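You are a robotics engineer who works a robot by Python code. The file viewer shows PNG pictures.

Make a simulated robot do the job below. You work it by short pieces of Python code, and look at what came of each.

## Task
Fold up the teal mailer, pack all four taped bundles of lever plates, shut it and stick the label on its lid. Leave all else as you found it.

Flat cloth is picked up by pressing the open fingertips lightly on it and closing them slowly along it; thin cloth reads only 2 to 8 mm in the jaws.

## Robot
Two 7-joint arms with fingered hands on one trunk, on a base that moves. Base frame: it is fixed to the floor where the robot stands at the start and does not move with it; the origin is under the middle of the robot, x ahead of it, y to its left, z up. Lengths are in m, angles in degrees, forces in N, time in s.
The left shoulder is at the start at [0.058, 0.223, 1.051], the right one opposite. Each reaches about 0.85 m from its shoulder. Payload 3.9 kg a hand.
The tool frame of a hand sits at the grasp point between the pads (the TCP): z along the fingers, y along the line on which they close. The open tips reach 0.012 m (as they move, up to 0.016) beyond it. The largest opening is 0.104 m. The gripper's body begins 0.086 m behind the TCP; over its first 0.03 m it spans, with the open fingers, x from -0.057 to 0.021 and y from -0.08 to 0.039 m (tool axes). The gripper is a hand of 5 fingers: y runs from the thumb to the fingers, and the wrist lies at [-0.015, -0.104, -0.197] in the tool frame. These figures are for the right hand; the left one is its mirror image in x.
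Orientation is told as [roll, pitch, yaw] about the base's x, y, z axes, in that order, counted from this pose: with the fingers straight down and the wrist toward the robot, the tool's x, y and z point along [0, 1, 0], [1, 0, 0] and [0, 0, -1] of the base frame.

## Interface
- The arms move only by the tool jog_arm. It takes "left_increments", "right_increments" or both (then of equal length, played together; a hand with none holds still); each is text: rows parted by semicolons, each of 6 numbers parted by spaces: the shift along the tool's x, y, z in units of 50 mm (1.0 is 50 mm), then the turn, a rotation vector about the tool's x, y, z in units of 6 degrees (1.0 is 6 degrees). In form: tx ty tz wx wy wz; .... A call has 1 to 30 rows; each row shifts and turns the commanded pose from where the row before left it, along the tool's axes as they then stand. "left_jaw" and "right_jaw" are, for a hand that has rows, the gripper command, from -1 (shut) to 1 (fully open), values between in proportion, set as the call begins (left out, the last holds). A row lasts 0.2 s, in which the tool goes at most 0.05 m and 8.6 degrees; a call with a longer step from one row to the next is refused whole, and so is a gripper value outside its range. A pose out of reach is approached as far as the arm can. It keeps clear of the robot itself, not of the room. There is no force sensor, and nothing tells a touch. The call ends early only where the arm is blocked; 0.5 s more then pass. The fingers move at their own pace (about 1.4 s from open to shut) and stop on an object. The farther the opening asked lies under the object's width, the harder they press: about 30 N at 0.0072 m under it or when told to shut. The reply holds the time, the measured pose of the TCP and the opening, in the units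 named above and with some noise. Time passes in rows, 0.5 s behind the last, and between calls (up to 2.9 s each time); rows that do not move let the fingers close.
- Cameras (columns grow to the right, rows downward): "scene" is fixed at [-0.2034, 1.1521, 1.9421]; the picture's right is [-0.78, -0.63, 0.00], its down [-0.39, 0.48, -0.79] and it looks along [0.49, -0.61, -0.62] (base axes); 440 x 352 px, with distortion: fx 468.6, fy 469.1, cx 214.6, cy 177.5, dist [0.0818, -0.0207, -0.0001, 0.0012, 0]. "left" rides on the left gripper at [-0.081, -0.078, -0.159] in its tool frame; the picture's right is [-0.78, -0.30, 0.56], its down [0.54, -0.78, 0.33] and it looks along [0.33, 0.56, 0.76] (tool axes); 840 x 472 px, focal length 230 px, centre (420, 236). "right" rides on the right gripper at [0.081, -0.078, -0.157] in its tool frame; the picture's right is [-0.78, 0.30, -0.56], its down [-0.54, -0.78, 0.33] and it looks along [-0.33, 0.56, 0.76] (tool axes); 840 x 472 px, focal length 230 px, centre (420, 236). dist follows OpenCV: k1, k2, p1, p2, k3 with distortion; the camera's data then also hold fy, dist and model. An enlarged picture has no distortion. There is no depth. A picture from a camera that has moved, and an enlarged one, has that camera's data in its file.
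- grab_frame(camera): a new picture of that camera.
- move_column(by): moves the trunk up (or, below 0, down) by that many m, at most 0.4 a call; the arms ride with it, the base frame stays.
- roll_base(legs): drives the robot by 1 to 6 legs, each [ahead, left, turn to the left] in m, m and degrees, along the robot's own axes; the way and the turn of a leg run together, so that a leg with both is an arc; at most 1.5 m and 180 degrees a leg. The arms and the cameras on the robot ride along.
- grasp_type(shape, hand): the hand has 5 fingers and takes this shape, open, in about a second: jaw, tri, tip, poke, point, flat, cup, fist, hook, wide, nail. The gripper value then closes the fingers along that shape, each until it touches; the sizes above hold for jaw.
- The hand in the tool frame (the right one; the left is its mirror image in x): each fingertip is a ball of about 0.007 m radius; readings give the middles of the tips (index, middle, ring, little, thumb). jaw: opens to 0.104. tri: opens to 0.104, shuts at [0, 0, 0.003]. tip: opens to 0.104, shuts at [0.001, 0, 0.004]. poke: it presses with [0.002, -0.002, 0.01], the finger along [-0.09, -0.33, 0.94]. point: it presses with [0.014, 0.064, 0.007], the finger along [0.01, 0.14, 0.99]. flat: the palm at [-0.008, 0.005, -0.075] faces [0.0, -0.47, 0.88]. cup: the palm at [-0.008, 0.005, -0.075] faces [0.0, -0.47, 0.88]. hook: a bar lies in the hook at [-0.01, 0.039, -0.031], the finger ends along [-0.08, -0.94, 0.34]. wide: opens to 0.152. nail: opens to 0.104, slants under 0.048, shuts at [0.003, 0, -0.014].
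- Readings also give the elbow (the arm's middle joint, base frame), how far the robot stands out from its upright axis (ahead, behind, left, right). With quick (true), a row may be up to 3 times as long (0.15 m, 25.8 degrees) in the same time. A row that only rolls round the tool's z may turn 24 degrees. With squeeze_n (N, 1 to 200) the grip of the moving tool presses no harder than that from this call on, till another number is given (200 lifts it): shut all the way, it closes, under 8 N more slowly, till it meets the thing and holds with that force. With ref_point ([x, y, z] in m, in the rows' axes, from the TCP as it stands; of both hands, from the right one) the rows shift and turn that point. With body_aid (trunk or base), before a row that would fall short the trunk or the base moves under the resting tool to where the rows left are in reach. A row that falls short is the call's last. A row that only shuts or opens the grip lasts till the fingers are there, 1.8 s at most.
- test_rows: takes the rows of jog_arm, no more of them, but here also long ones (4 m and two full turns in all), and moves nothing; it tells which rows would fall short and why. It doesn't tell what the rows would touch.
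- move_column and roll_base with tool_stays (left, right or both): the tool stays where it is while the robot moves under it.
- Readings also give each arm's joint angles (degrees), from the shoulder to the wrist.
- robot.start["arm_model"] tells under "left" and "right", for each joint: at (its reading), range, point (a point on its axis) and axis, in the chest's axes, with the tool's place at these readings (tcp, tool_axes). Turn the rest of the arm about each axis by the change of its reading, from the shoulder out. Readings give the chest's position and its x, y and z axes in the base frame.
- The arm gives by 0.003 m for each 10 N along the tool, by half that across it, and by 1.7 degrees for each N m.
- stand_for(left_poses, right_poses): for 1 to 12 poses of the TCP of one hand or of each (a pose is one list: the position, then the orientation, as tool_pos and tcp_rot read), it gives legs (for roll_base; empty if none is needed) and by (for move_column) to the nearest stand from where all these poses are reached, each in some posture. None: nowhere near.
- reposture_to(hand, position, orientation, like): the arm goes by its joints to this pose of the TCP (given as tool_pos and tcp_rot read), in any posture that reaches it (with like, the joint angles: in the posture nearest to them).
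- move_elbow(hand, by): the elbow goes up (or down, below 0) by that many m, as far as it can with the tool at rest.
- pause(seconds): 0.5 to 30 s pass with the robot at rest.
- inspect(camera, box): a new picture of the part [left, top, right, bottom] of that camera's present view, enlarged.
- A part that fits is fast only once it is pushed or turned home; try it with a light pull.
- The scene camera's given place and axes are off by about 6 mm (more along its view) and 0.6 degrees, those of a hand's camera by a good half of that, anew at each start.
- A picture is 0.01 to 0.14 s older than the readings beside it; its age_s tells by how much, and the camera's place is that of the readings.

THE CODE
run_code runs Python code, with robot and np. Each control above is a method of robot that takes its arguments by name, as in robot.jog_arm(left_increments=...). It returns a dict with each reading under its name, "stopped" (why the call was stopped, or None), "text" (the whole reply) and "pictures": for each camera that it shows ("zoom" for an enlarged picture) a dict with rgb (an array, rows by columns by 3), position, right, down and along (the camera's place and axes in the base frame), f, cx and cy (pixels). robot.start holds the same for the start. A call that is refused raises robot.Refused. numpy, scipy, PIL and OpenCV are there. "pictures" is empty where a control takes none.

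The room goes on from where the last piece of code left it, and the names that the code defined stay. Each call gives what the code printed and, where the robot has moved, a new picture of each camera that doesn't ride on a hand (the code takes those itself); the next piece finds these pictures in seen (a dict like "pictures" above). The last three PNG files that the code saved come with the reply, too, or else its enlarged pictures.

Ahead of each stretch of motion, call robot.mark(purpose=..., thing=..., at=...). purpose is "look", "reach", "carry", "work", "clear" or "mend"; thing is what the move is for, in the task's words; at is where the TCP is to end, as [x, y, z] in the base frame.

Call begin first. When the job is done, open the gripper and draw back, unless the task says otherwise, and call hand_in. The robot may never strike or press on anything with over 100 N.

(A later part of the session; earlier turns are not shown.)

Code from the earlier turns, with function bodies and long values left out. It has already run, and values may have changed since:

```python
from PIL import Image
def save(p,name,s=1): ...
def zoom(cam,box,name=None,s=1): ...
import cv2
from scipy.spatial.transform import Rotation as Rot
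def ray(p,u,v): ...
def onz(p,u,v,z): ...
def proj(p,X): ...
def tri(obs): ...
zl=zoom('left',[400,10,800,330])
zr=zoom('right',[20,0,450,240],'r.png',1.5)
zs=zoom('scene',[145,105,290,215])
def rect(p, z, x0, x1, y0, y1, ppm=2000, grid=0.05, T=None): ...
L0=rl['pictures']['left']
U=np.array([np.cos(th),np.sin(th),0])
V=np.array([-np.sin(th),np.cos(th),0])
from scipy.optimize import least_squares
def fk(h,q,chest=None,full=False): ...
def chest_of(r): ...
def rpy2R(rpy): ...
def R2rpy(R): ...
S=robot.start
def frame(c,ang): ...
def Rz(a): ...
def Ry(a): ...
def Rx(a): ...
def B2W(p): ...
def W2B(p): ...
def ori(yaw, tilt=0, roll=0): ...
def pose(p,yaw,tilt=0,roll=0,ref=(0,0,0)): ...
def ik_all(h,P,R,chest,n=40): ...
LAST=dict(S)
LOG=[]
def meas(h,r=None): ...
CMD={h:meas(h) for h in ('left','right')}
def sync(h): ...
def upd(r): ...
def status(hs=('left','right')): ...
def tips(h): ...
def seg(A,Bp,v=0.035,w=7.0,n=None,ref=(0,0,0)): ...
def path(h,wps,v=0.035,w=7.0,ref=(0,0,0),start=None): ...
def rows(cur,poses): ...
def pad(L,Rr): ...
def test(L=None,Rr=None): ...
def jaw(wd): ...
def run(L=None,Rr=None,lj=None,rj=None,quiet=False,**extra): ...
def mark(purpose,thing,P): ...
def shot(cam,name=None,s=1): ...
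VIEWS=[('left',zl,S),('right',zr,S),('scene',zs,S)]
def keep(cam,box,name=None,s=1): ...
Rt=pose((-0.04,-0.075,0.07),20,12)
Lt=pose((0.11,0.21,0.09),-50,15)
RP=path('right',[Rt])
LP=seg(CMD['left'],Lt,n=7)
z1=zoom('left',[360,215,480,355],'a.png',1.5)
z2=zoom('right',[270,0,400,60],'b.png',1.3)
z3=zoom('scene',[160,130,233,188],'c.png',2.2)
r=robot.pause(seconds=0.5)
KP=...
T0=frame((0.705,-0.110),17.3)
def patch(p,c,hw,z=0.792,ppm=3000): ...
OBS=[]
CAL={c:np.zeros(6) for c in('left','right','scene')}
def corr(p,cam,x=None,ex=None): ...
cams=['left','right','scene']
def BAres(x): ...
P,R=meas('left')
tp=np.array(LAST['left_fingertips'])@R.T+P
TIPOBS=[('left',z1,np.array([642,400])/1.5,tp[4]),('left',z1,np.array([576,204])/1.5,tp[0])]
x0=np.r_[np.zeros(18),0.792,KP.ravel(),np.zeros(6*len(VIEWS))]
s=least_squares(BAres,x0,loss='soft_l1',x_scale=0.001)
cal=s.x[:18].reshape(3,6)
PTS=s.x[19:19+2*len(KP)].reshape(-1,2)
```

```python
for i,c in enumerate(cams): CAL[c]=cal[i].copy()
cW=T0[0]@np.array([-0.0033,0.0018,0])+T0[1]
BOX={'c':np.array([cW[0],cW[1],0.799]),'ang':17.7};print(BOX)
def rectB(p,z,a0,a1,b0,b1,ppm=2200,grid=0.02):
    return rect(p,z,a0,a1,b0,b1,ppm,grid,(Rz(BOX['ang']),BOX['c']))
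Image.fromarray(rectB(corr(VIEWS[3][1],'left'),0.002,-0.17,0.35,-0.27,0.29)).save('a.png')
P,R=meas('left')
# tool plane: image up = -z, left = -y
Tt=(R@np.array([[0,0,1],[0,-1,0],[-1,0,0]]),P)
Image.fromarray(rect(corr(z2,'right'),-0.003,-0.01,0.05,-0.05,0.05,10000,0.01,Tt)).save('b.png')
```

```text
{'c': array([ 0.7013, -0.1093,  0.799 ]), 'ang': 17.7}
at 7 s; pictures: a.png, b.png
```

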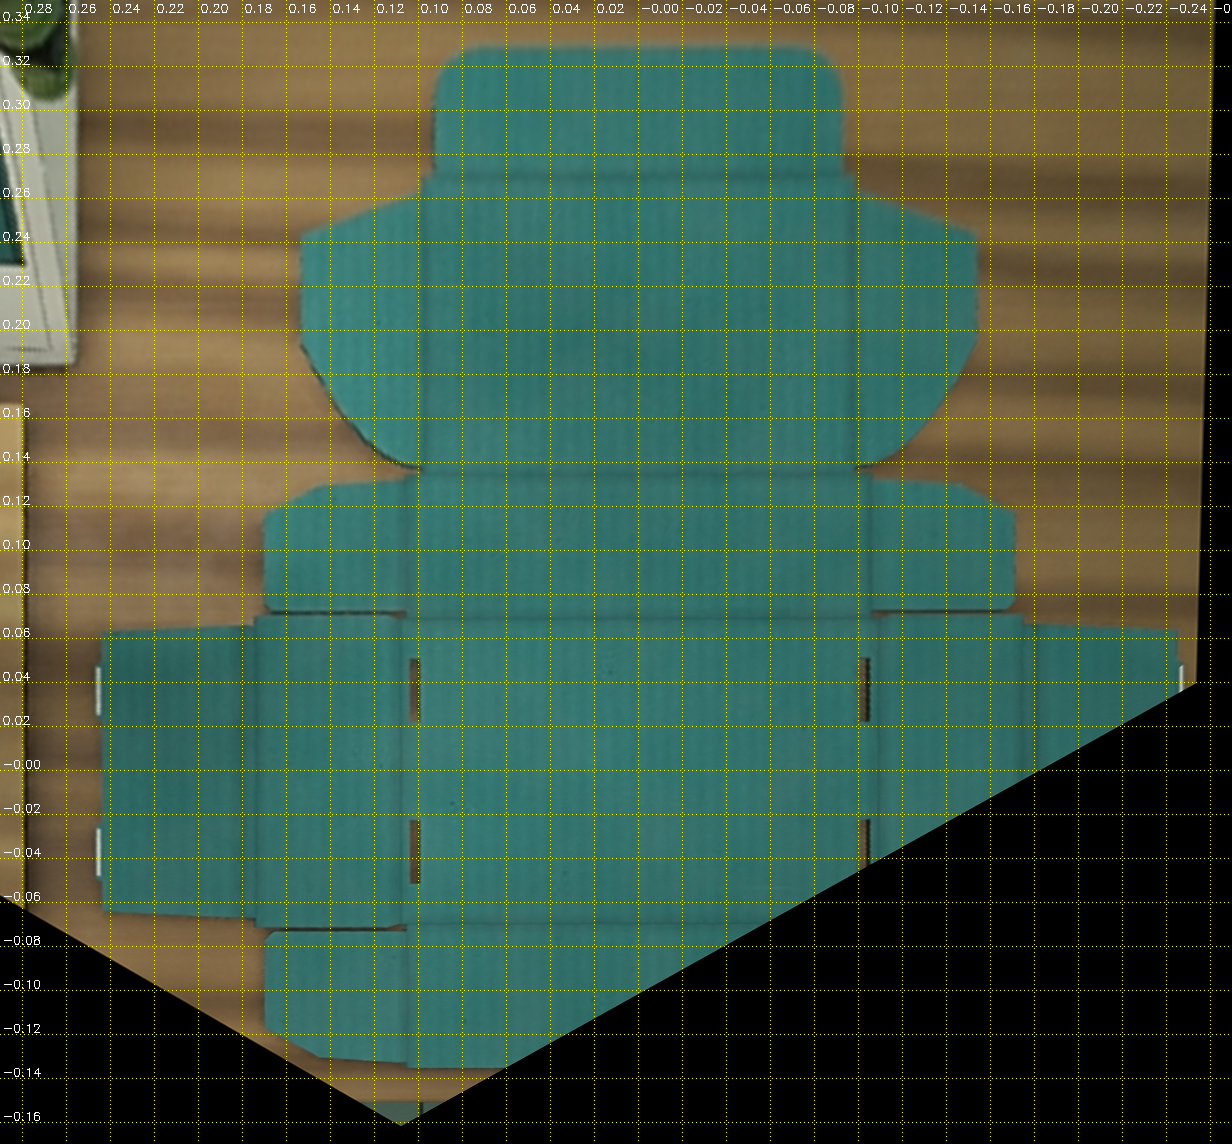

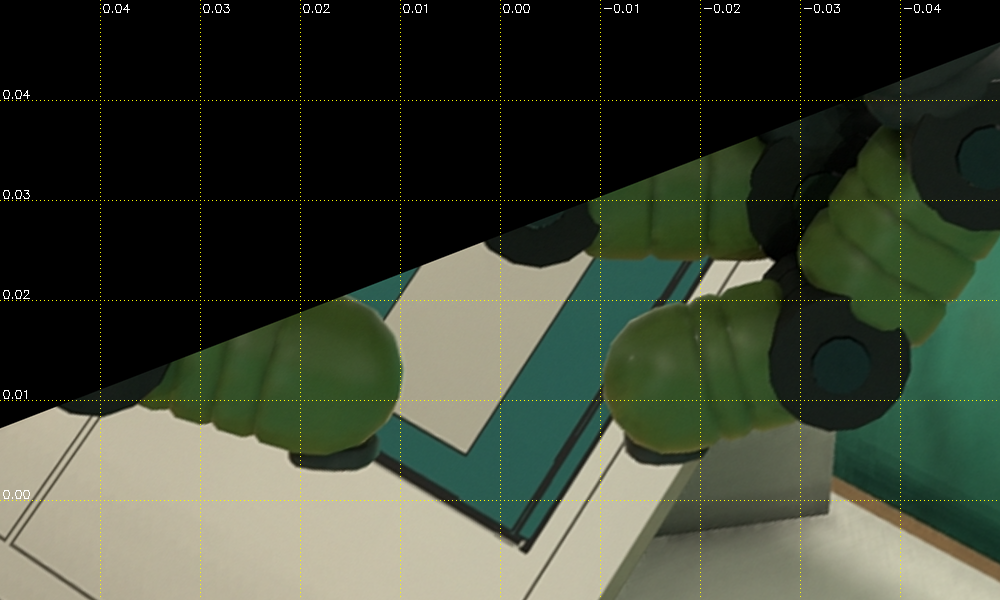

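```python
def jac(h,q,ch):
    P,A=fk(h,q,ch);J=np.zeros((6,7))
    for i in range(7):
        d=np.zeros(7);d[i]=0.05;p,a=fk(h,q+d,ch)
        J[:3,i]=(p-P)/np.radians(0.05);J[3:,i]=Rot.from_matrix(a@A.T).as_rotvec()/np.radians(0.05)
    return P,A,J
def predict(h,poses,q=None,ch=None,w=None):
    q=np.array(LAST[h+'_joint angles'] if q is None else q,float);ch=ch or chest_of(LAST);out=[]
    Wi=np.diag(1/np.array(w if w is not None else np.ones(7)))
    for P,R in poses:
        for it in range(4):
            p,A,J=jac(h,q,ch);e=np.r_[P-p,Rot.from_matrix(R@A.T).as_rotvec()]
            q=q+np.degrees(Wi@J.T@np.linalg.solve(J@Wi@J.T+1e-5*np.eye(6),e))
        out.append(q.copy())
    return np.array(out)
prev=LOG[1]
print(predict('left',LP,prev['left_joint angles'])[-1].round(1),LAST['left_joint angles'])
print(predict('right',RP,prev['right_joint angles'])[-1].round(1),LAST['right_joint angles'])
def elbows(h,poses,q=None,step=3):
    Q=predict(h,poses,q);ch=chest_of(LAST)
    for i in list(range(0,len(Q)-1,step))+[len(Q)-1]:
        pts=fk(h,Q[i],ch,True)[2];print(h[0],i,Q[i].round(),'elbow uvz',round(pts[3]@U,2),round(pts[3]@V,2),pts[3][2].round(2),'wrist',round(pts[5]@U,2),round(pts[5]@V,2),pts[5][2].round(2))
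    return Q
th=np.radians(17.7);U=np.array([np.cos(th),np.sin(th),0]);V=np.array([-np.sin(th),np.cos(th),0])
print('box uv',BOX['c']@U,BOX['c']@V)
wp=[pose((-0.058,-0.01,0.035),85,0,-8),pose((-0.058,-0.01,0.011),85,0,-8),pose((-0.178,-0.01,0.011),85,0,-8),pose((-0.125,-0.01,0.011),85,0,-30)]
RP=path('right',wp);elbows('right',RP);test(None,RP)
print(wp[0][1].T@Rz(BOX['ang']))
Image.fromarray(rectB(corr(VIEWS[0][1],'left'),0.0,-0.19,0.0,-0.27,0.29)).save('a.png')
```

```text
[ 66.1  26.1 -43.7  99.2  44.4 -71.1  18. ] [66.8, 27.1, -44.8, 99.6, 44.9, -70.3, 19.0]
[ 71.9  66.  -58.9 105.6  82.4 -49.1  -1.9] [71.5, 65.7, -57.7, 106.3, 81.5, -50.3, -0.7]
box uv 0.6348953542691829 -0.31731307659611213
r 0 [ 71.  65. -58. 104.  87. -51. -11.] elbow uvz 0.18 -0.53 0.99 wrist 0.48 -0.46 1.03
r 3 [ 72.  61. -57.  99.  99. -59. -35.] elbow uvz 0.21 -0.53 0.98 wrist 0.5 -0.46 1.03
r 6 [ 74.  55. -58.  95. 104. -70. -54.] elbow uvz 0.23 -0.52 0.98 wrist 0.53 -0.45 1.03
r 9 [ 77.  50. -60.  91. 106. -80. -69.] elbow uvz 0.27 -0.5 0.97 wrist 0.56 -0.43 1.03
r 12 [ 70.  60. -59. 104. 107. -75. -68.] elbow uvz 0.21 -0.52 0.97 wrist 0.5 -0.43 1.01
r 15 [ 64.  71. -57. 117. 108. -66. -70.] elbow uvz 0.15 -0.54 0.99 wrist 0.43 -0.43 1.01
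r 18 [ 60.  73. -56. 119. 102. -51. -79.] elbow uvz 0.13 -0.53 0.99 wrist 0.42 -0.42 0.99
TEST: every row is in reach
[[-0.9865  0.0863 -0.1392]
 [ 0.0872  0.9962  0.    ]
 [ 0.1386 -0.0121 -0.9903]]
at 7 s; pictures: scene, a.png
```

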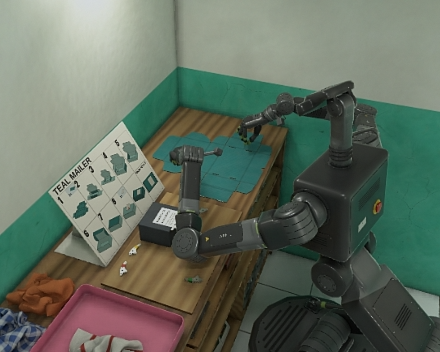

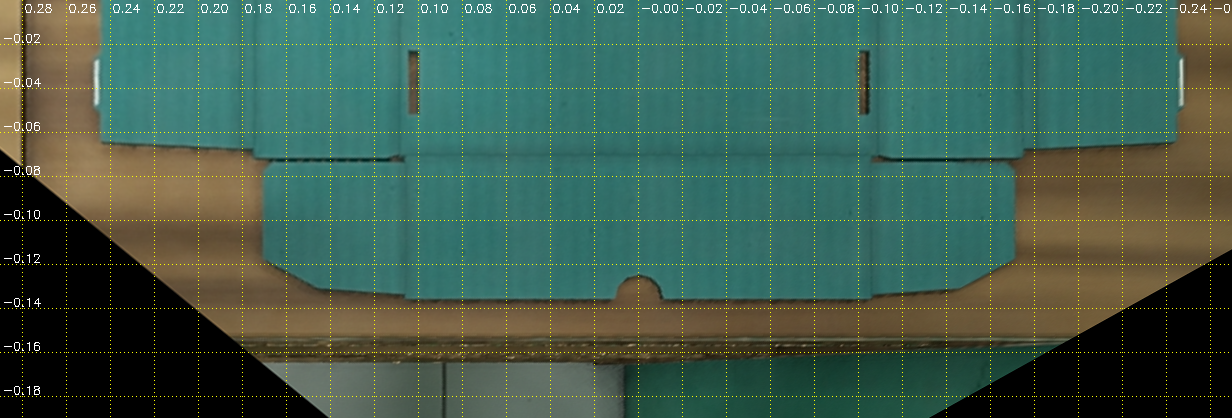

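```python
def sync_avg(h,n=2):
    Ps=[meas(h,r) for r in LOG[-n:]]
    CMD[h]=(np.mean([p for p,_ in Ps],0),Rot.from_matrix([r for _,r in Ps]).mean().as_matrix())
sync_avg('right');sync_avg('left')
wp=[pose((-0.058,-0.005,0.03),88,0,-8),pose((-0.058,-0.005,0.0105),88,0,-8)+(0.008,)]
RP=path('right',wp)
mark('reach','teal mailer',wp[-1][0])
run(None,RP,rj=jaw(0.085));print(tips('right'),LAST['right_fingertips'])
mark('reach','teal mailer',CMD['left'][0])
r=robot.move_elbow(hand='left',by=0.11);upd(r);status();print(tips('right'))
R1=shot('right','r.png');L1=shot('left','l.png')
```

```text
right box [-0.0586 -0.006   0.0144] err mm [-0.6 -1.   3.9] deg [ 0.7 -0.4  0.3] w 0.0865 jaw q [74.3, 48.4, -59.5, 89.9, 106.2, -80.5, -73.1] elbow u,v,z 0.27 -0.5 0.9599
stopped None t 10.0 base [0.1368, 0.0581, -0.3] chest [0.1582, 0.0613, 1.0572]
[[-0.0628  0.0427  0.01  ]
 [-0.0459  0.0438  0.0123]
 [-0.029   0.0437  0.0195]
 [-0.017   0.0426  0.0365]
 [-0.059  -0.0573  0.0101]] [[0.0063, 0.0485, 0.0041], [-0.0107, 0.0501, 0.0043], [-0.0285, 0.0506, -0.0003], [-0.0429, 0.0501, -0.0154], [-0.0006, -0.0513, 0.0038]]
left box [0.1185 0.205  0.0819] err mm [-0.  -0.3  0.4] deg [-0.1 -0.1 -0. ] w 0.0193 nail q [90.6, 37.9, -79.2, 99.5, 55.4, -51.3, 36.9] elbow u,v,z 0.58 0.31 1.012
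right box [-0.0583 -0.0059  0.014 ] err mm [-0.3 -0.9  3.5] deg [ 0.4 -0.3  0.4] w 0.0837 jaw q [75.4, 48.7, -61.2, 89.8, 106.9, -79.8, -73.3] elbow u,v,z 0.27 -0.5 0.9675
stopped None t 11.5 base [0.1368, 0.0581, -0.3] chest [0.1583, 0.0616, 1.0575]
[[-0.0627  0.0439  0.0103]
 [-0.0457  0.0439  0.0116]
 [-0.0287  0.0439  0.0188]
 [-0.0167  0.0429  0.0358]
 [-0.0586 -0.0572  0.01  ]]
at 12 s; pictures: scene, r.png, l.png
```

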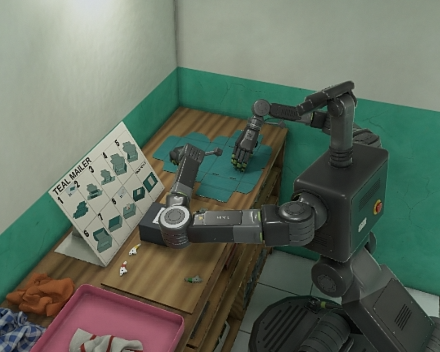

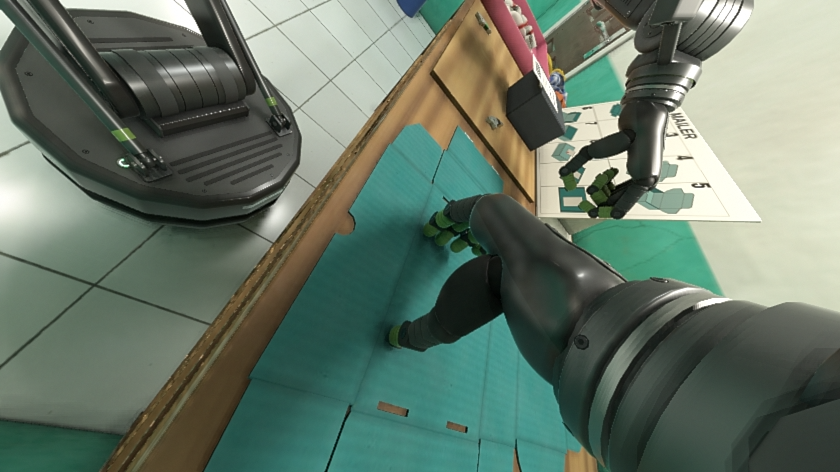

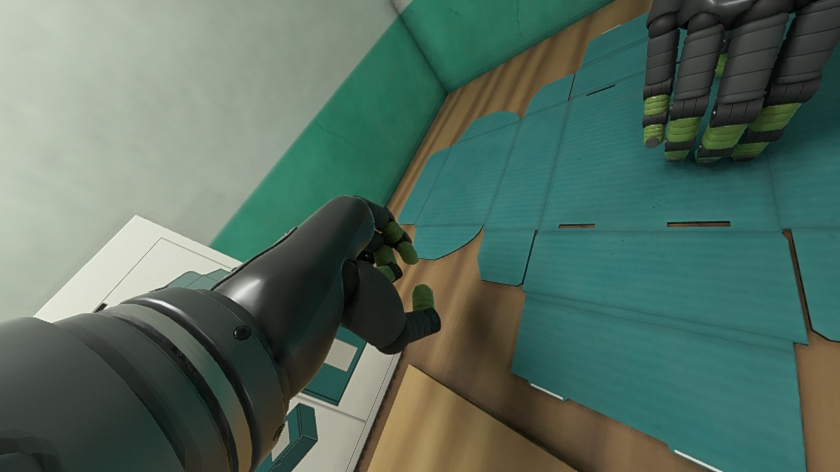

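```python
def rot_about(ps,pt,axis,deg):
    Rm=Rot.from_rotvec(Rz(BOX['ang'])@np.array(axis,float)*np.radians(deg)).as_matrix();c=B2W(pt)
    return (c+Rm@(ps[0]-c),Rm@ps[1])
e0=pose((-0.148,-0.005,0.0105),88,0,-8)
e1=pose((-0.179,-0.005,0.013),88,0,-8)
e2=rot_about(e1,(-0.151,0,0),(0,1,0),-11)
print(W2B(e2[0]))
RP=path('right',[e0],v=0.015)+seg(e0,e2,n=5)
if test(None,RP):
    mark('work','teal mailer',e2[0])
    run(None,RP);print(tips('right'))
R1=shot('right','r.png');L1=shot('left','l.png');z=zoom('scene',[145,110,305,238],'s.png',2.3)
```

```text
[-0.181  -0.005   0.0074]
TEST: every row is in reach
right box [-0.1817 -0.0052  0.0095] err mm [-0.7 -0.2  2.1] deg [ 0.1 -0.3 -0.1] w 0.0866 jaw q [59.5, 76.4, -55.5, 122.3, 109.1, -59.7, -77.0] elbow u,v,z 0.12 -0.53 1.0007
stopped None t 14.2 base [0.1367, 0.0581, -0.3] chest [0.1577, 0.0618, 1.0575]
[[-0.1848  0.043   0.003 ]
 [-0.1666  0.0437  0.0098]
 [-0.1531  0.0443  0.0196]
 [-0.1445  0.0433  0.0386]
 [-0.1832 -0.0542  0.0049]]
at 14 s; pictures: scene, r.png, l.png, s.png
```

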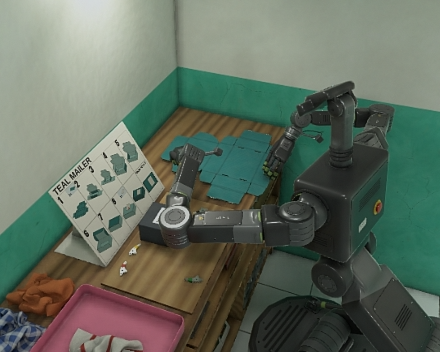

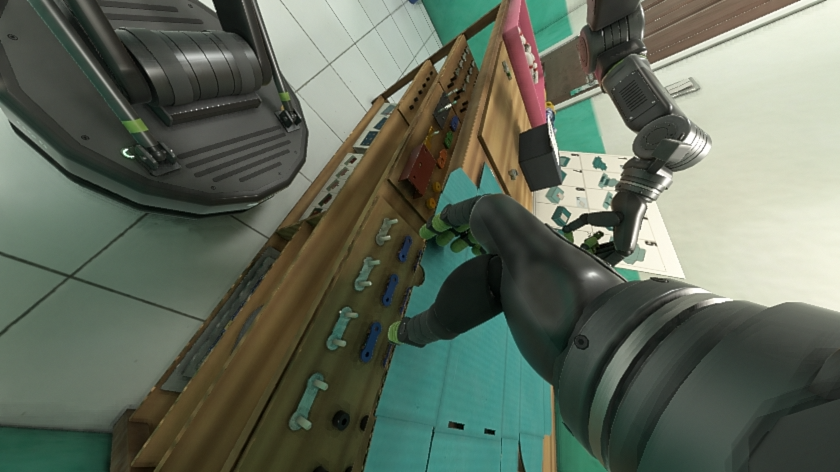

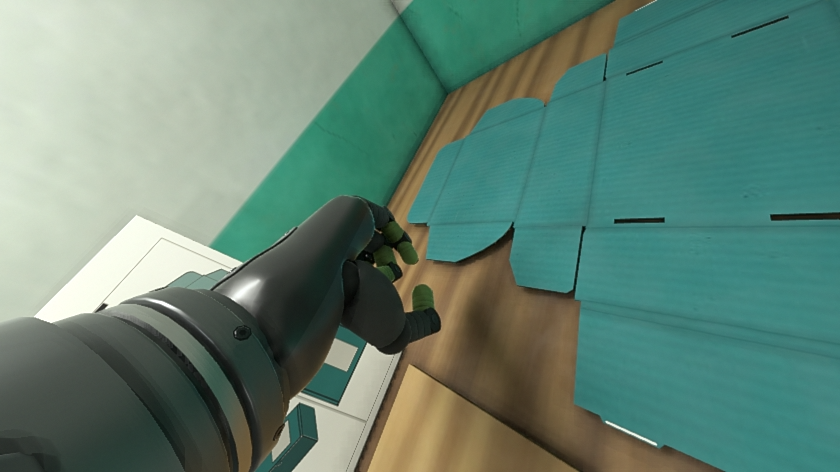

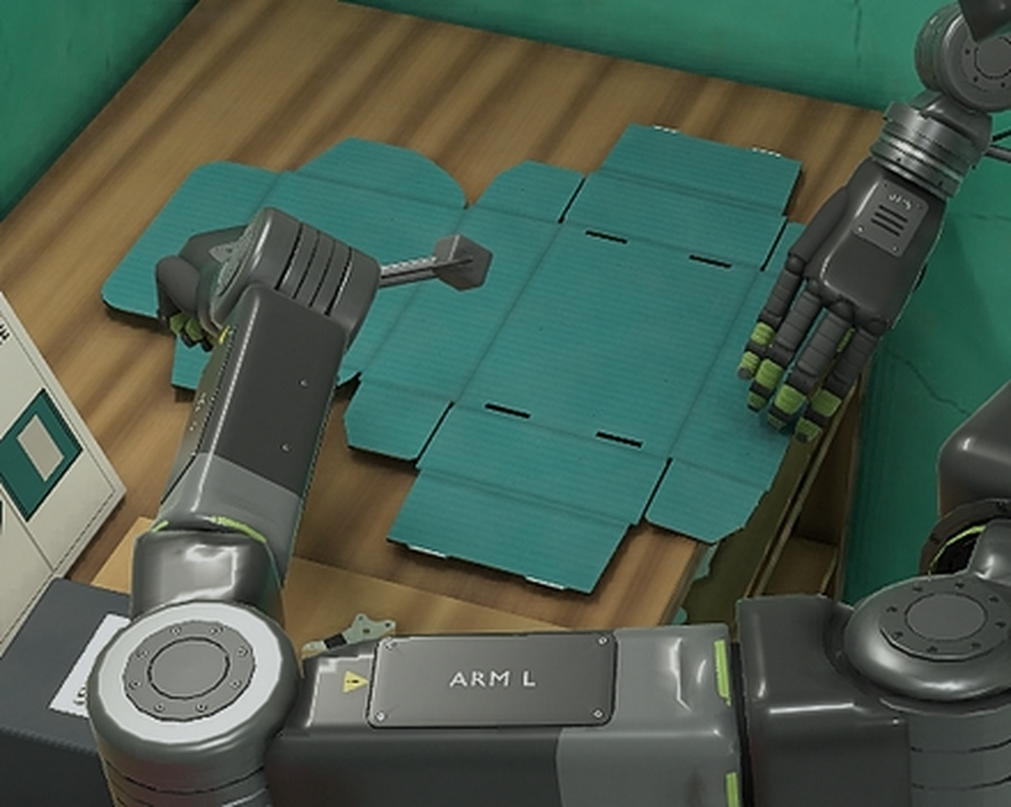

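```python
A0=0.0695;B0=0.1085;BE=0.1055;HW=0.065;TK=0.002
def mir(P,sa=1,sb=1): return [(a*sa,b*sb) for a,b in P]
PAN={'base':(None,None,[(A0,B0),(-A0,B0),(-A0,-B0),(A0,-B0)]),
'front':('base',((-A0,0),(0,1,0)),[(-A0,BE),(-0.1355,BE),(-0.1355,0.011),(-0.128,0.007),(-0.125,0),(-0.128,-0.007),(-0.1355,-0.011),(-0.1355,-BE),(-A0,-BE)]),
'back':('base',((A0,0),(0,-1,0)),[(A0,BE),(0.1345,BE),(0.1345,-BE),(A0,-BE)]),
'lid':('back',((0.1345,0),(0,-1,0)),[(0.1345,0.0975),(0.27,0.0975),(0.27,-0.0975),(0.1345,-0.0975)]),
'tuck':('lid',((0.27,0),(0,-1,0)),[(0.27,0.093),(0.311,0.093),(0.324,0.088),(0.3295,0.075),(0.3295,-0.075),(0.324,-0.088),(0.311,-0.093),(0.27,-0.093)])}
ear=[(0.0725,BE),(0.0725,0.166),(0.077,0.1705),(0.117,0.1705),(0.129,0.146),(0.1325,BE)]
flap=[(0.137,0.0975),(0.140,0.110),(0.149,0.123),(0.168,0.139),(0.195,0.1535),(0.243,0.1535),(0.263,0.0975)]
for n,sb in (('L',1),('R',-1)):
    ax=(sb,0,0)
    PAN['eb'+n]=('back',((0,sb*BE),ax),mir(ear,1,sb));PAN['ef'+n]=('front',((0,sb*BE),ax),mir(ear,-1,sb))
    PAN['fl'+n]=('lid',((0,sb*0.0975),ax),mir(flap,1,sb))
    PAN['out'+n]=('base',((0,sb*B0),ax),mir([(0.071,B0),(0.071,0.1745),(-0.071,0.1745),(-0.071,B0)],1,sb))
    PAN['str'+n]=('out'+n,((0,sb*0.1745),ax),mir([(0.067,0.1745),(0.067,0.1805),(-0.067,0.1805),(-0.067,0.1745)],1,sb))
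    PAN['in'+n]=('str'+n,((0,sb*0.1805),ax),mir([(0.067,0.1805),(0.064,0.2445),(-0.064,0.2445),(-0.067,0.1805)],1,sb))
ST={k:0.0 for k in PAN if k!='base'};ST.update(da=-0.048,db=0.,dz=0.,yaw=0.,pitch=0.,roll=0.)
def ptf(name,st):
    # transform from flat blank coords (z=0: the inner face) to box frame
    if name=='base': return Rz(st['yaw'])@Ry(-st['pitch'])@Rx(st['roll']),np.array([st['da'],st['db'],TK+st['dz']])
    par,(pt,ax),_=PAN[name];R,t=ptf(par,st);p=np.array([pt[0],pt[1],-TK/2])
    Rj=Rot.from_rotvec(np.array(ax,float)*np.radians(st[name])).as_matrix()
    return R@Rj,R@(p-Rj@p)+t
def bp(name,ab,st=None,z=0.):
    R,t=ptf(name,st or ST);ab=np.asarray(ab,float)
    return np.concatenate([ab,np.full(ab.shape[:-1]+(1,),z)],-1)@R.T+t
def cz(cam,box,s=1): return corr(zoom(cam,box),cam)
def cshot(cam): return corr(shot(cam),cam)
def overlay(p,name,st=None,s=1.5,only=None,pts=None):
    im=cv2.resize(p['rgb'],None,fx=s,fy=s,interpolation=cv2.INTER_CUBIC)
    for k,(_,_,poly) in PAN.items():
        if only is not None and k not in only: continue
        X=B2W(bp(k,poly,st))
        if ((X-p['position'])@p['along']).min()<0.01: continue
        uv=(proj(p,X)+0.5)*s-0.5
        cv2.polylines(im,[np.round(uv*16).astype(np.int32)],True,(255,60,60),1,cv2.LINE_AA,4)
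    if pts is not None:
        for u in (proj(p,B2W(pts))+0.5)*s-0.5: cv2.circle(im,(int(u[0]),int(u[1])),3,(255,255,0),-1)
    Image.fromarray(im).save(name)
def fit(obs,free,st=None,prior=None):
    st=dict(st or ST);sc=lambda k:0.001 if k in('da','db','dz') else 1
    def f(x):
        s=dict(st);s.update({k:v*sc(k) for k,v in zip(free,x)});res=[]
        for p,name,ab,uv in obs:
            X=B2W(bp(name,ab,s));res+=list((proj(p,X)-np.array(uv))/p['f']*((X-p['position'])@p['along'])*1000)
        return np.r_[res,[(v-st[k]/sc(k))*0.01 for k,v in zip(free,x)]]
    so=least_squares(f,[st[k]/sc(k) for k in free],loss='soft_l1',f_scale=2)
    st.update({k:float(v*sc(k)) for k,v in zip(free,so.x)})
    print({k:round(st[k],4 if sc(k)<1 else 1) for k in free},'res mm',np.linalg.norm(so.fun[:2*len(obs)].reshape(-1,2),axis=1).round(1))
    return st
BOX['c'][2]=0.7995
Ls=corr(L1,'left');Ss=corr(z,'scene');Rs=corr(R1,'right');k=2.3
sl=lambda sa,sb:(0.0368*sa,0.1018*sb)
obs=[(Ss,'base',sl(1,1),(508/k,410/k)),(Ss,'base',sl(-1,1),(619/k,439/k)),(Ss,'base',sl(1,-1),(607/k,236/k)),(Ss,'base',sl(-1,-1),(710/k,261/k)),
(Ss,'inL',(0.064,0.2445),(387/k,538/k)),(Ss,'inL',(-0.064,0.2445),(591/k,592/k)),(Ss,'inR',(0.064,-0.2445),(628/k,124/k)),(Ss,'flL',(0.243,0.1535),(171/k,384/k)),(Ss,'flR',(0.243,-0.1535),(352/k,138/k)),(Ss,'lid',(0.137,-0.0975),(468/k,206/k)),(Ss,'tuck',(0.324,0.088),(102/k,297/k)),(Ss,'efL',(-0.117,0.1705),(717/k,542/k)),
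(Ls,'base',sl(1,1),(639,220)),(Ls,'base',sl(1,-1),(644,68)),(Ls,'base',sl(-1,-1),(760,27)),(Ls,'inL',(0.064,0.2445),(574,403)),(Ls,'flL',(0.243,0.1535),(427,259)),(Ls,'lid',(0.137,0.0975),(513,224)),(Ls,'lid',(0.137,-0.0975),(545,105)),(Ls,'ebL',(0.117,0.1705),(515,286)),(Ls,'tuck',(0.324,0.088),(408,220)),
(Rs,'base',sl(-1,-1),(456,425)),(Rs,'base',sl(1,-1),(489,432))]
ST=fit(obs,['da','db','dz','yaw','pitch','roll','back','lid','front','outL','outR'])
overlay(Ss,'a.png',s=2.3);overlay(Ls,'b.png')
for n,ab in (('tuck',(0.3,0.093)),('flL',(0.22,0.1535)),('ebL',(0.1,0.17)),('inL',(0.064,0.2445)),('inL',(-0.064,0.2445)),('front',(-0.1355,0)),('base',(-A0,0))): print(n,bp(n,ab))
```

```text
{'da': -0.0429, 'db': 0.0013, 'dz': 0.0074, 'yaw': 1.0, 'pitch': 1.6, 'roll': -0.2, 'back': -0.2, 'lid': -1.6, 'front': -1.9, 'outL': 0.5, 'outR': -1.0} res mm [0.5 1.1 0.5 1.3 0.9 0.7 2.2 0.3 1.8 2.2 2.8 1.5 0.5 0.7 0.9 0.9 0.9 4.2 1.  2.  2.9 1.5 0.8]
tuck [0.2555 0.0993 0.0123]
flL [0.1745 0.1585 0.0124]
ebL [0.0542 0.1729 0.0117]
inL [0.0169 0.2468 0.0119]
inL [-0.111   0.2447  0.0083]
front [-0.1783 -0.001   0.0034]
base [-0.1124  0.0001  0.0075]
at 14 s; pictures: a.png, b.png
```

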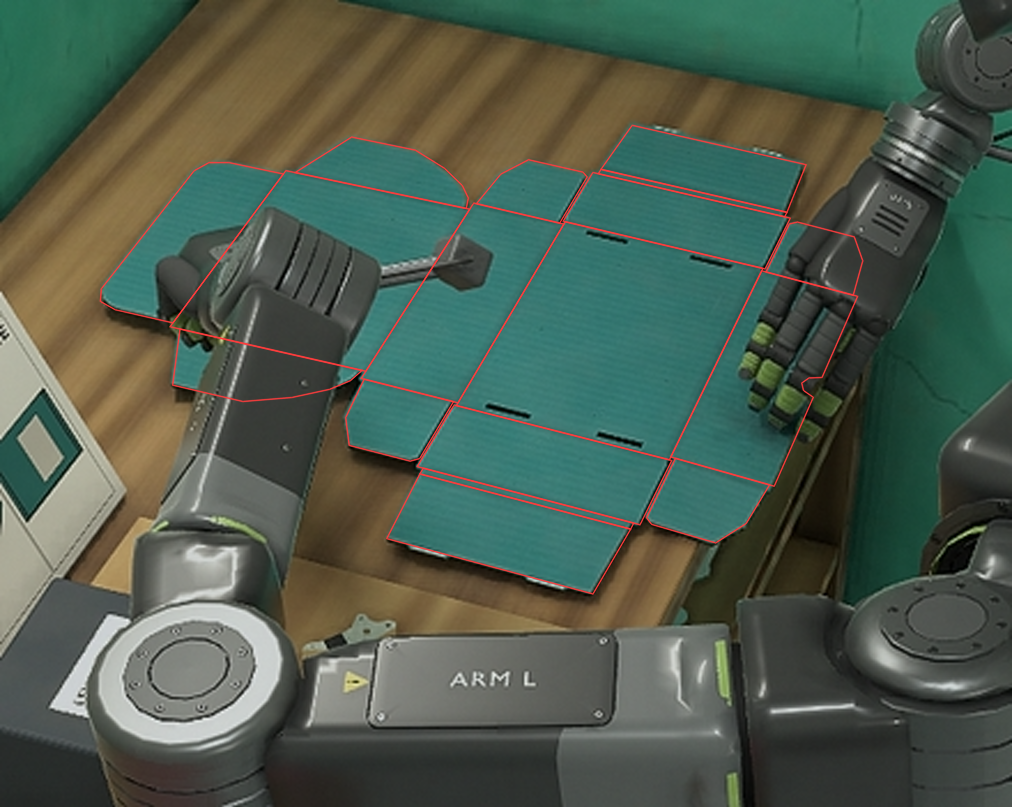

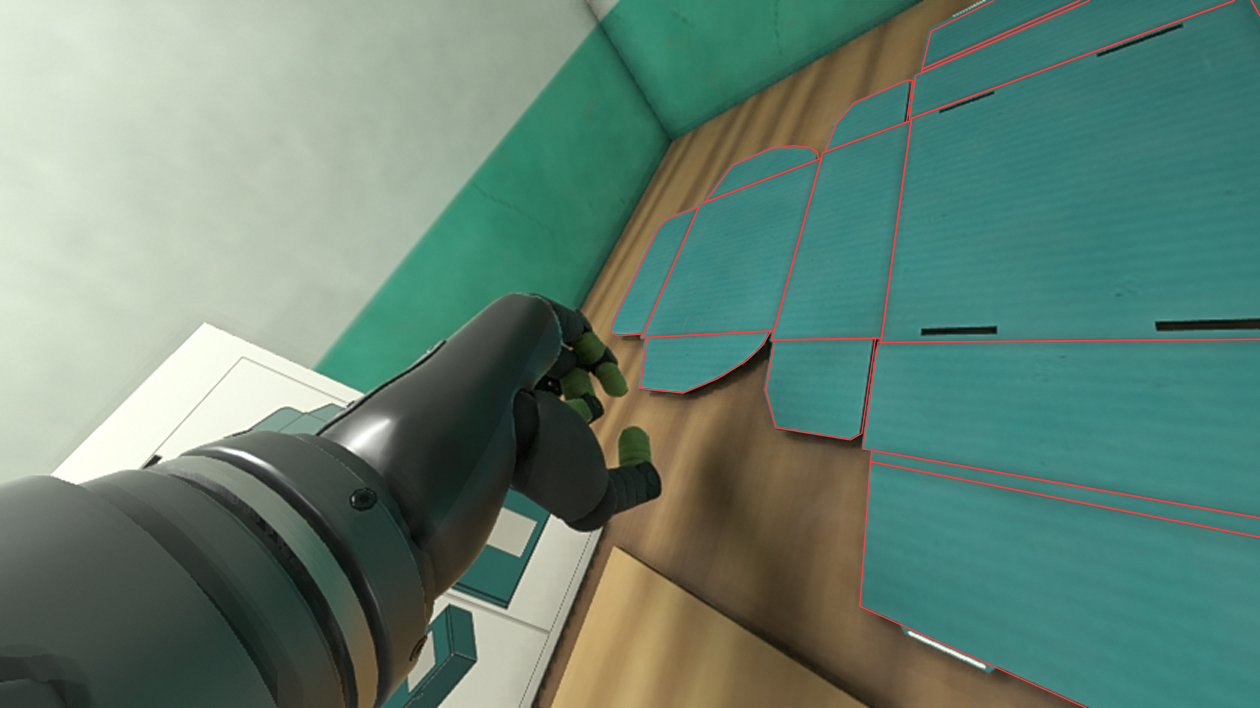

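```python
mark('reach','teal mailer lid',CMD['left'][0])
r=robot.grasp_type(shape='flat',hand='left');upd(r);print(LAST['left_fingertips']);status();print(tips('left'),tips('right'))
zz=zoom('right',[350,160,510,370],'a.png',1.5);z=zoom('scene',[155,110,305,230],'s.png',2.3);L1=shot('left','l.png')
```

```text
[[-0.0103, 0.0923, -0.0206], [0.0112, 0.1003, -0.0133], [0.033, 0.0924, -0.0185], [0.0558, 0.0652, -0.0272], [-0.0462, 0.0527, -0.0459]]
left box [0.1184 0.2047 0.0812] err mm [-0.1 -0.6  0.2] deg [-0. -0. -0.] w 0.0961 flat q [90.6, 37.8, -79.1, 99.4, 55.5, -51.3, 36.7] elbow u,v,z 0.58 0.31 1.012
right box [-0.1811 -0.0067  0.008 ] err mm [-0.2 -1.7  1.1] deg [-0.1 -0.2 -0.1] w 0.0816 jaw q [59.5, 76.4, -55.6, 122.3, 108.8, -59.8, -76.8] elbow u,v,z 0.12 -0.53 1.0007
stopped None t 15.1 base [0.1368, 0.0581, -0.3] chest [0.1582, 0.0614, 1.0575]
[[0.164  0.1337 0.1251]
 [0.1867 0.1401 0.1202]
 [0.1977 0.1609 0.1231]
 [0.1971 0.1974 0.1244]
 [0.1078 0.1453 0.1392]] [[-0.1837  0.0376  0.0016]
 [-0.1673  0.0424  0.0093]
 [-0.1525  0.0428  0.0179]
 [-0.1439  0.0419  0.0369]
 [-0.1812 -0.0511  0.0036]]
at 15 s; pictures: scene, a.png, s.png, l.png
```

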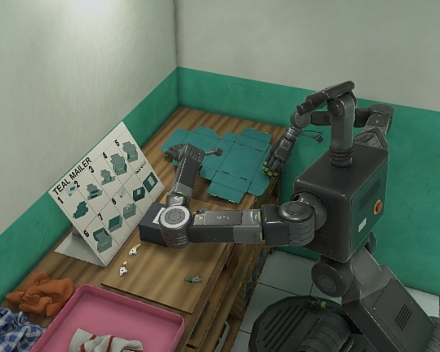

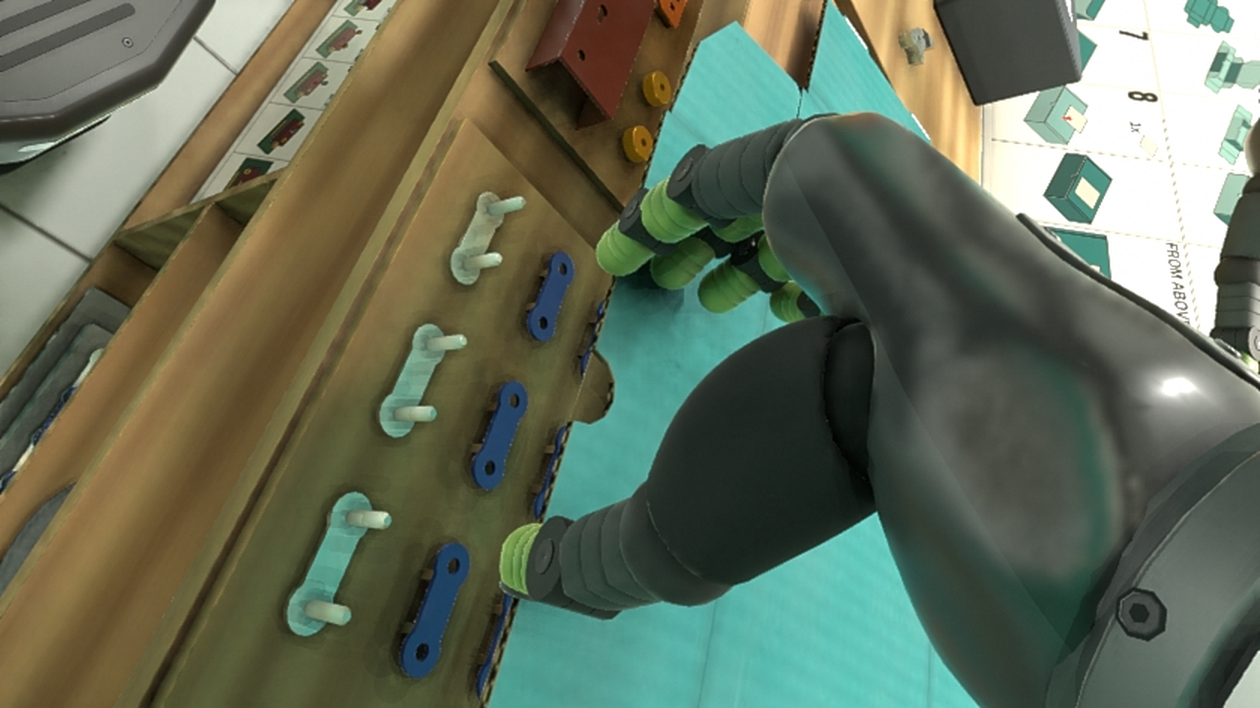

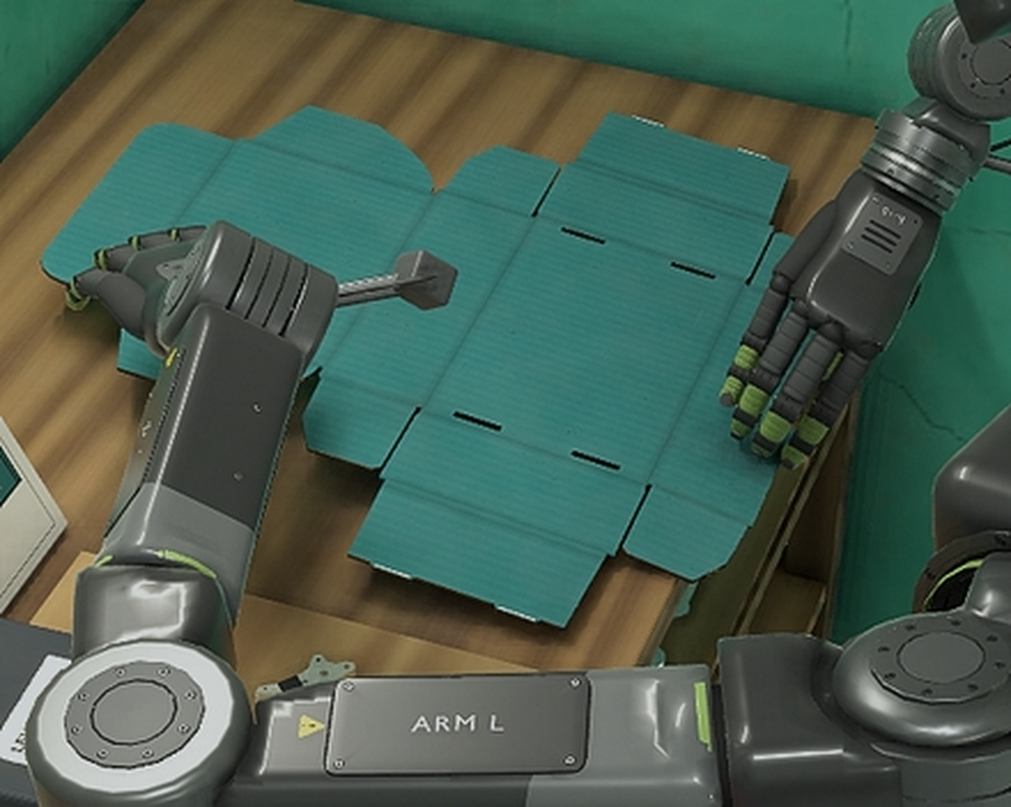

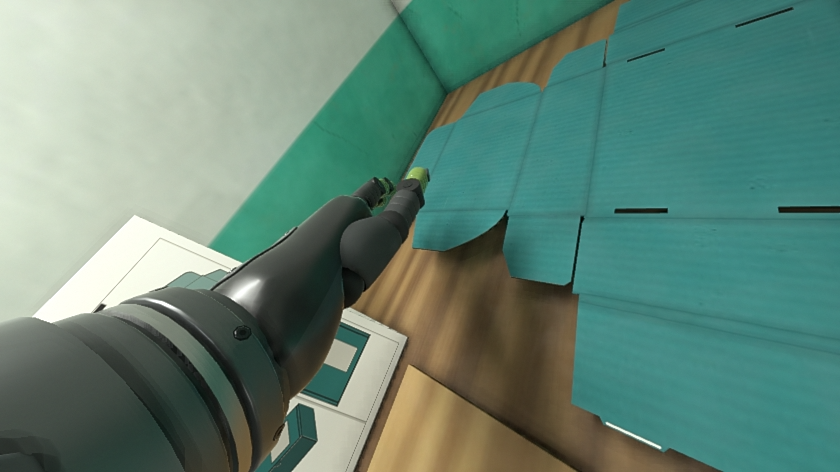

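```python
Ls=corr(L1,'left');Ss=corr(z,'scene');k=2.3
obs=[(Ss,'base',sl(1,1),(477/k,421/k)),(Ss,'base',sl(-1,1),(595/k,460/k)),(Ss,'base',sl(1,-1),(583/k,235/k)),(Ss,'base',sl(-1,-1),(692/k,270/k)),
(Ss,'inL',(0.064,0.2445),(348/k,554/k)),(Ss,'inL',(-0.064,0.2445),(566/k,627/k)),(Ss,'inR',(0.064,-0.2445),(608/k,112/k)),(Ss,'flL',(0.243,0.1535),(117/k,368/k)),(Ss,'flR',(0.243,-0.1535),(309/k,105/k)),(Ss,'lid',(0.137,-0.0975),(433/k,191/k)),(Ss,'tuck',(0.324,0.088),(41/k,262/k)),(Ss,'efL',(-0.117,0.1705),(694/k,579/k)),
(Ls,'base',sl(1,1),(641,210.5)),(Ls,'base',sl(1,-1),(646,55)),(Ls,'base',sl(-1,-1),(764,17)),(Ls,'inL',(0.064,0.2445),(572,401)),(Ls,'flL',(0.243,0.1535),(413,247)),(Ls,'lid',(0.137,0.0975),(507,211)),(Ls,'lid',(0.137,-0.0975),(541,92)),(Ls,'ebL',(0.117,0.1705),(510,277))]
ST=fit(obs,['da','db','dz','yaw','pitch','roll','back','lid','front','outL','outR'])
for n,ab in (('tuck',(0.3,0.093)),('flL',(0.243,0.1535)),('flL',(0.195,0.1535)),('ebL',(0.117,0.17)),('inL',(0.064,0.2445)),('inL',(-0.064,0.2445)),('front',(-0.1355,0)),('base',(-A0,0))): print(n,bp(n,ab))
# dispenser and card
zd=cz('scene',[105,185,225,300])
for nm,uv,zz_ in (('disp bottom FL',(592,474),0.808),('disp bottom BL',(360,418),0.808),('board corner',(62,746),0.808),('board corner2',(563,55),0.808),('card BL',(100,622),0.80),('card BR',(545,25),0.80)):
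    print(nm,W2B(onz(zd,uv[0]/2.5,uv[1]/2.5,zz_)))
l1=corr(VIEWS[3][1],'left')
for zz_ in (0.87,0.88,0.89): print(zz_,[W2B(onz(zd,u/2.5,v/2.5,zz_)).round(3) for u,v in ((583,352),(347,300),(465,128),(738,222),(677,340))])
```

```text
{'da': -0.0437, 'db': 0.0007, 'dz': 0.0172, 'yaw': 1.1, 'pitch': 6.7, 'roll': -0.5, 'back': -2.0, 'lid': 2.1, 'front': -1.9, 'outL': 0.8, 'outR': -1.4} res mm [0.4 1.1 0.2 1.3 0.6 0.3 0.3 0.5 1.8 2.5 2.3 0.8 1.2 0.9 0.1 1.4 0.8 1.8 0.9 0.8]
tuck [0.2528 0.0992 0.0513]
flL [0.1951 0.1586 0.0441]
flL [0.1474 0.1577 0.0385]
ebL [0.0697 0.1728 0.0298]
inL [0.0153 0.2463 0.0265]
inL [-0.1118  0.244   0.0115]
front [-0.178  -0.0018  0.0012]
base [-0.1127 -0.0006  0.0111]
disp bottom FL [0.0284 0.5286 0.0085]
disp bottom BL [0.1367 0.5356 0.0085]
board corner [0.1608 0.7389 0.0085]
board corner2 [0.1614 0.2803 0.0085]
card BL [0.1854 0.6721 0.0005]
card BR [0.1844 0.2541 0.0005]
0.87 [array([0.034, 0.519, 0.07 ]), array([0.141, 0.527, 0.07 ]), array([0.145, 0.409, 0.07 ]), array([0.005, 0.421, 0.07 ]), array([0.   , 0.497, 0.07 ])]
0.88 [array([0.029, 0.528, 0.081]), array([0.135, 0.536, 0.081]), array([0.139, 0.419, 0.081]), array([0.001, 0.43 , 0.081]), array([-0.004,  0.507,  0.081])]
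0.89 [array([0.024, 0.537, 0.09 ]), array([0.13 , 0.545, 0.09 ]), array([0.133, 0.429, 0.09 ]), array([-0.004,  0.44 ,  0.09 ]), array([-0.009,  0.516,  0.09 ])]
at 15 s; pictures: 068_zoom.png
```

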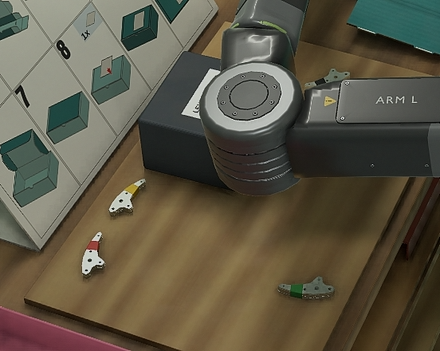

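```python
L0c=corr(L0,'left');Lb=corr(VIEWS[3][1],'left')
zc=cz('scene',[40,115,170,270]);save(zc,'a.png',2)
X,e=tri([(L0c,276,127),(zc,262,14)]);print('card top right',W2B(X),e)
MID=np.array([0.0112,0.1003,-0.0133])
FL=np.array([[-0.0103,0.0923,-0.0206],[0.0112,0.1003,-0.0133],[0.033,0.0924,-0.0185],[0.0558,0.0652,-0.0272],[-0.0462,0.0527,-0.0459],[0.048,0.02,-0.07],[-0.081,-0.078,-0.159],[0.015,-0.104,-0.197]])
def show(ps,pts=FL): print(W2B(pts@ps[1].T+ps[0]).round(3).tolist())
wp=[pose((0.185,0.172,0.065),-62,10,0,MID),pose((0.185,0.170,0.018),-66,10,0,MID),pose((0.192,0.150,0.0125),-70,11,0,MID),pose((0.195,0.126,0.0125),-73,12,0,MID)]
for w_ in wp: show(w_)
LP=path('left',[wp[0]],ref=MID)+path('left',wp[1:],v=0.018,start=wp[0],ref=MID);elbows('left',LP,step=2);test(LP)
```

```text
card top right [0.3258 0.2542 0.2644] [0.0017, 0.0017]
[[0.162, 0.17, 0.071], [0.185, 0.172, 0.065], [0.2, 0.19, 0.069], [0.207, 0.226, 0.073], [0.11, 0.191, 0.089], [0.176, 0.268, 0.107], [0.009, 0.306, 0.178], [0.079, 0.38, 0.21]]
[[0.162, 0.17, 0.024], [0.185, 0.17, 0.018], [0.201, 0.187, 0.022], [0.211, 0.222, 0.026], [0.111, 0.195, 0.042], [0.182, 0.266, 0.06], [0.019, 0.316, 0.131], [0.094, 0.384, 0.163]]
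[[0.169, 0.151, 0.018], [0.192, 0.15, 0.012], [0.209, 0.166, 0.016], [0.221, 0.2, 0.019], [0.12, 0.18, 0.035], [0.196, 0.247, 0.053], [0.036, 0.309, 0.122], [0.115, 0.373, 0.154]]
[[0.172, 0.129, 0.018], [0.195, 0.126, 0.012], [0.213, 0.141, 0.016], [0.227, 0.175, 0.019], [0.125, 0.16, 0.034], [0.204, 0.223, 0.051], [0.047, 0.295, 0.118], [0.129, 0.355, 0.15]]
l 0 [ 90.  41. -81.  96.  66. -47.  23.] elbow uvz 0.58 0.32 1.01 wrist 0.69 0.04 1.03
l 2 [ 88.  42. -83.  90.  79. -42.   3.] elbow uvz 0.58 0.33 1.0 wrist 0.72 0.06 0.99
l 4 [ 84.  41. -83.  87.  82. -40.  -5.] elbow uvz 0.57 0.33 0.99 wrist 0.73 0.07 0.96
l 6 [ 83.  37. -81.  79.  90. -39. -17.] elbow uvz 0.58 0.31 0.98 wrist 0.75 0.06 0.95
l 8 [ 82.  33. -80.  73.  94. -40. -25.] elbow uvz 0.58 0.28 0.97 wrist 0.76 0.04 0.95
TEST: every row is in reach
at 15 s; pictures: scene, a.png
```

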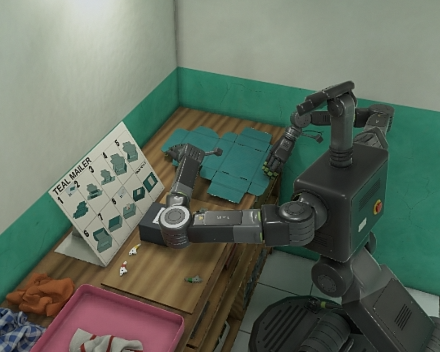

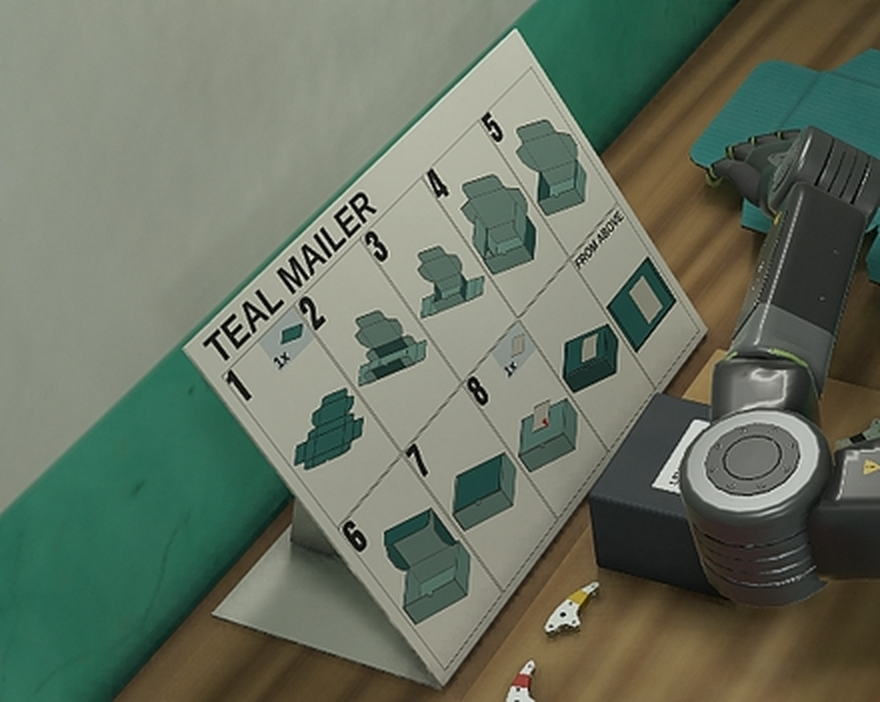

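```python
wp=[pose((0.183,0.175,0.065),-62,10,0,MID),pose((0.183,0.173,0.02),-66,10,0,MID),pose((0.190,0.150,0.0125),-70,11,0,MID),pose((0.193,0.126,0.0125),-73,12,0,MID)]
LP=path('left',[wp[0]],ref=MID)+path('left',wp[1:],v=0.018,start=wp[0],ref=MID)
mark('reach','teal mailer lid',wp[-1][0])
run(LP);print(tips('left'))
z=cz('scene',[145,100,305,228]);save(z,'s.png',2.3);L1=cshot('left');save(L1,'l.png');R1=cshot('right');save(R1,'r.png')
```

```text
left box [ 0.1538  0.2141 -0.0194] err mm [-0.6  0.2  2. ] deg [-0.3  0.3  0.2] w 0.0 flat q [82.0, 33.5, -78.6, 74.7, 93.2, -40.7, -23.2] elbow u,v,z 0.58 0.29 0.9704
stopped None t 17.5 base [0.1368, 0.0581, -0.3] chest [0.1583, 0.0617, 1.0573]
[[0.1703 0.1258 0.0258]
 [0.1948 0.1226 0.0207]
 [0.2122 0.1373 0.0257]
 [0.2263 0.1683 0.0279]
 [0.1268 0.1589 0.0377]]
at 17 s; pictures: scene, s.png, l.png, r.png
```

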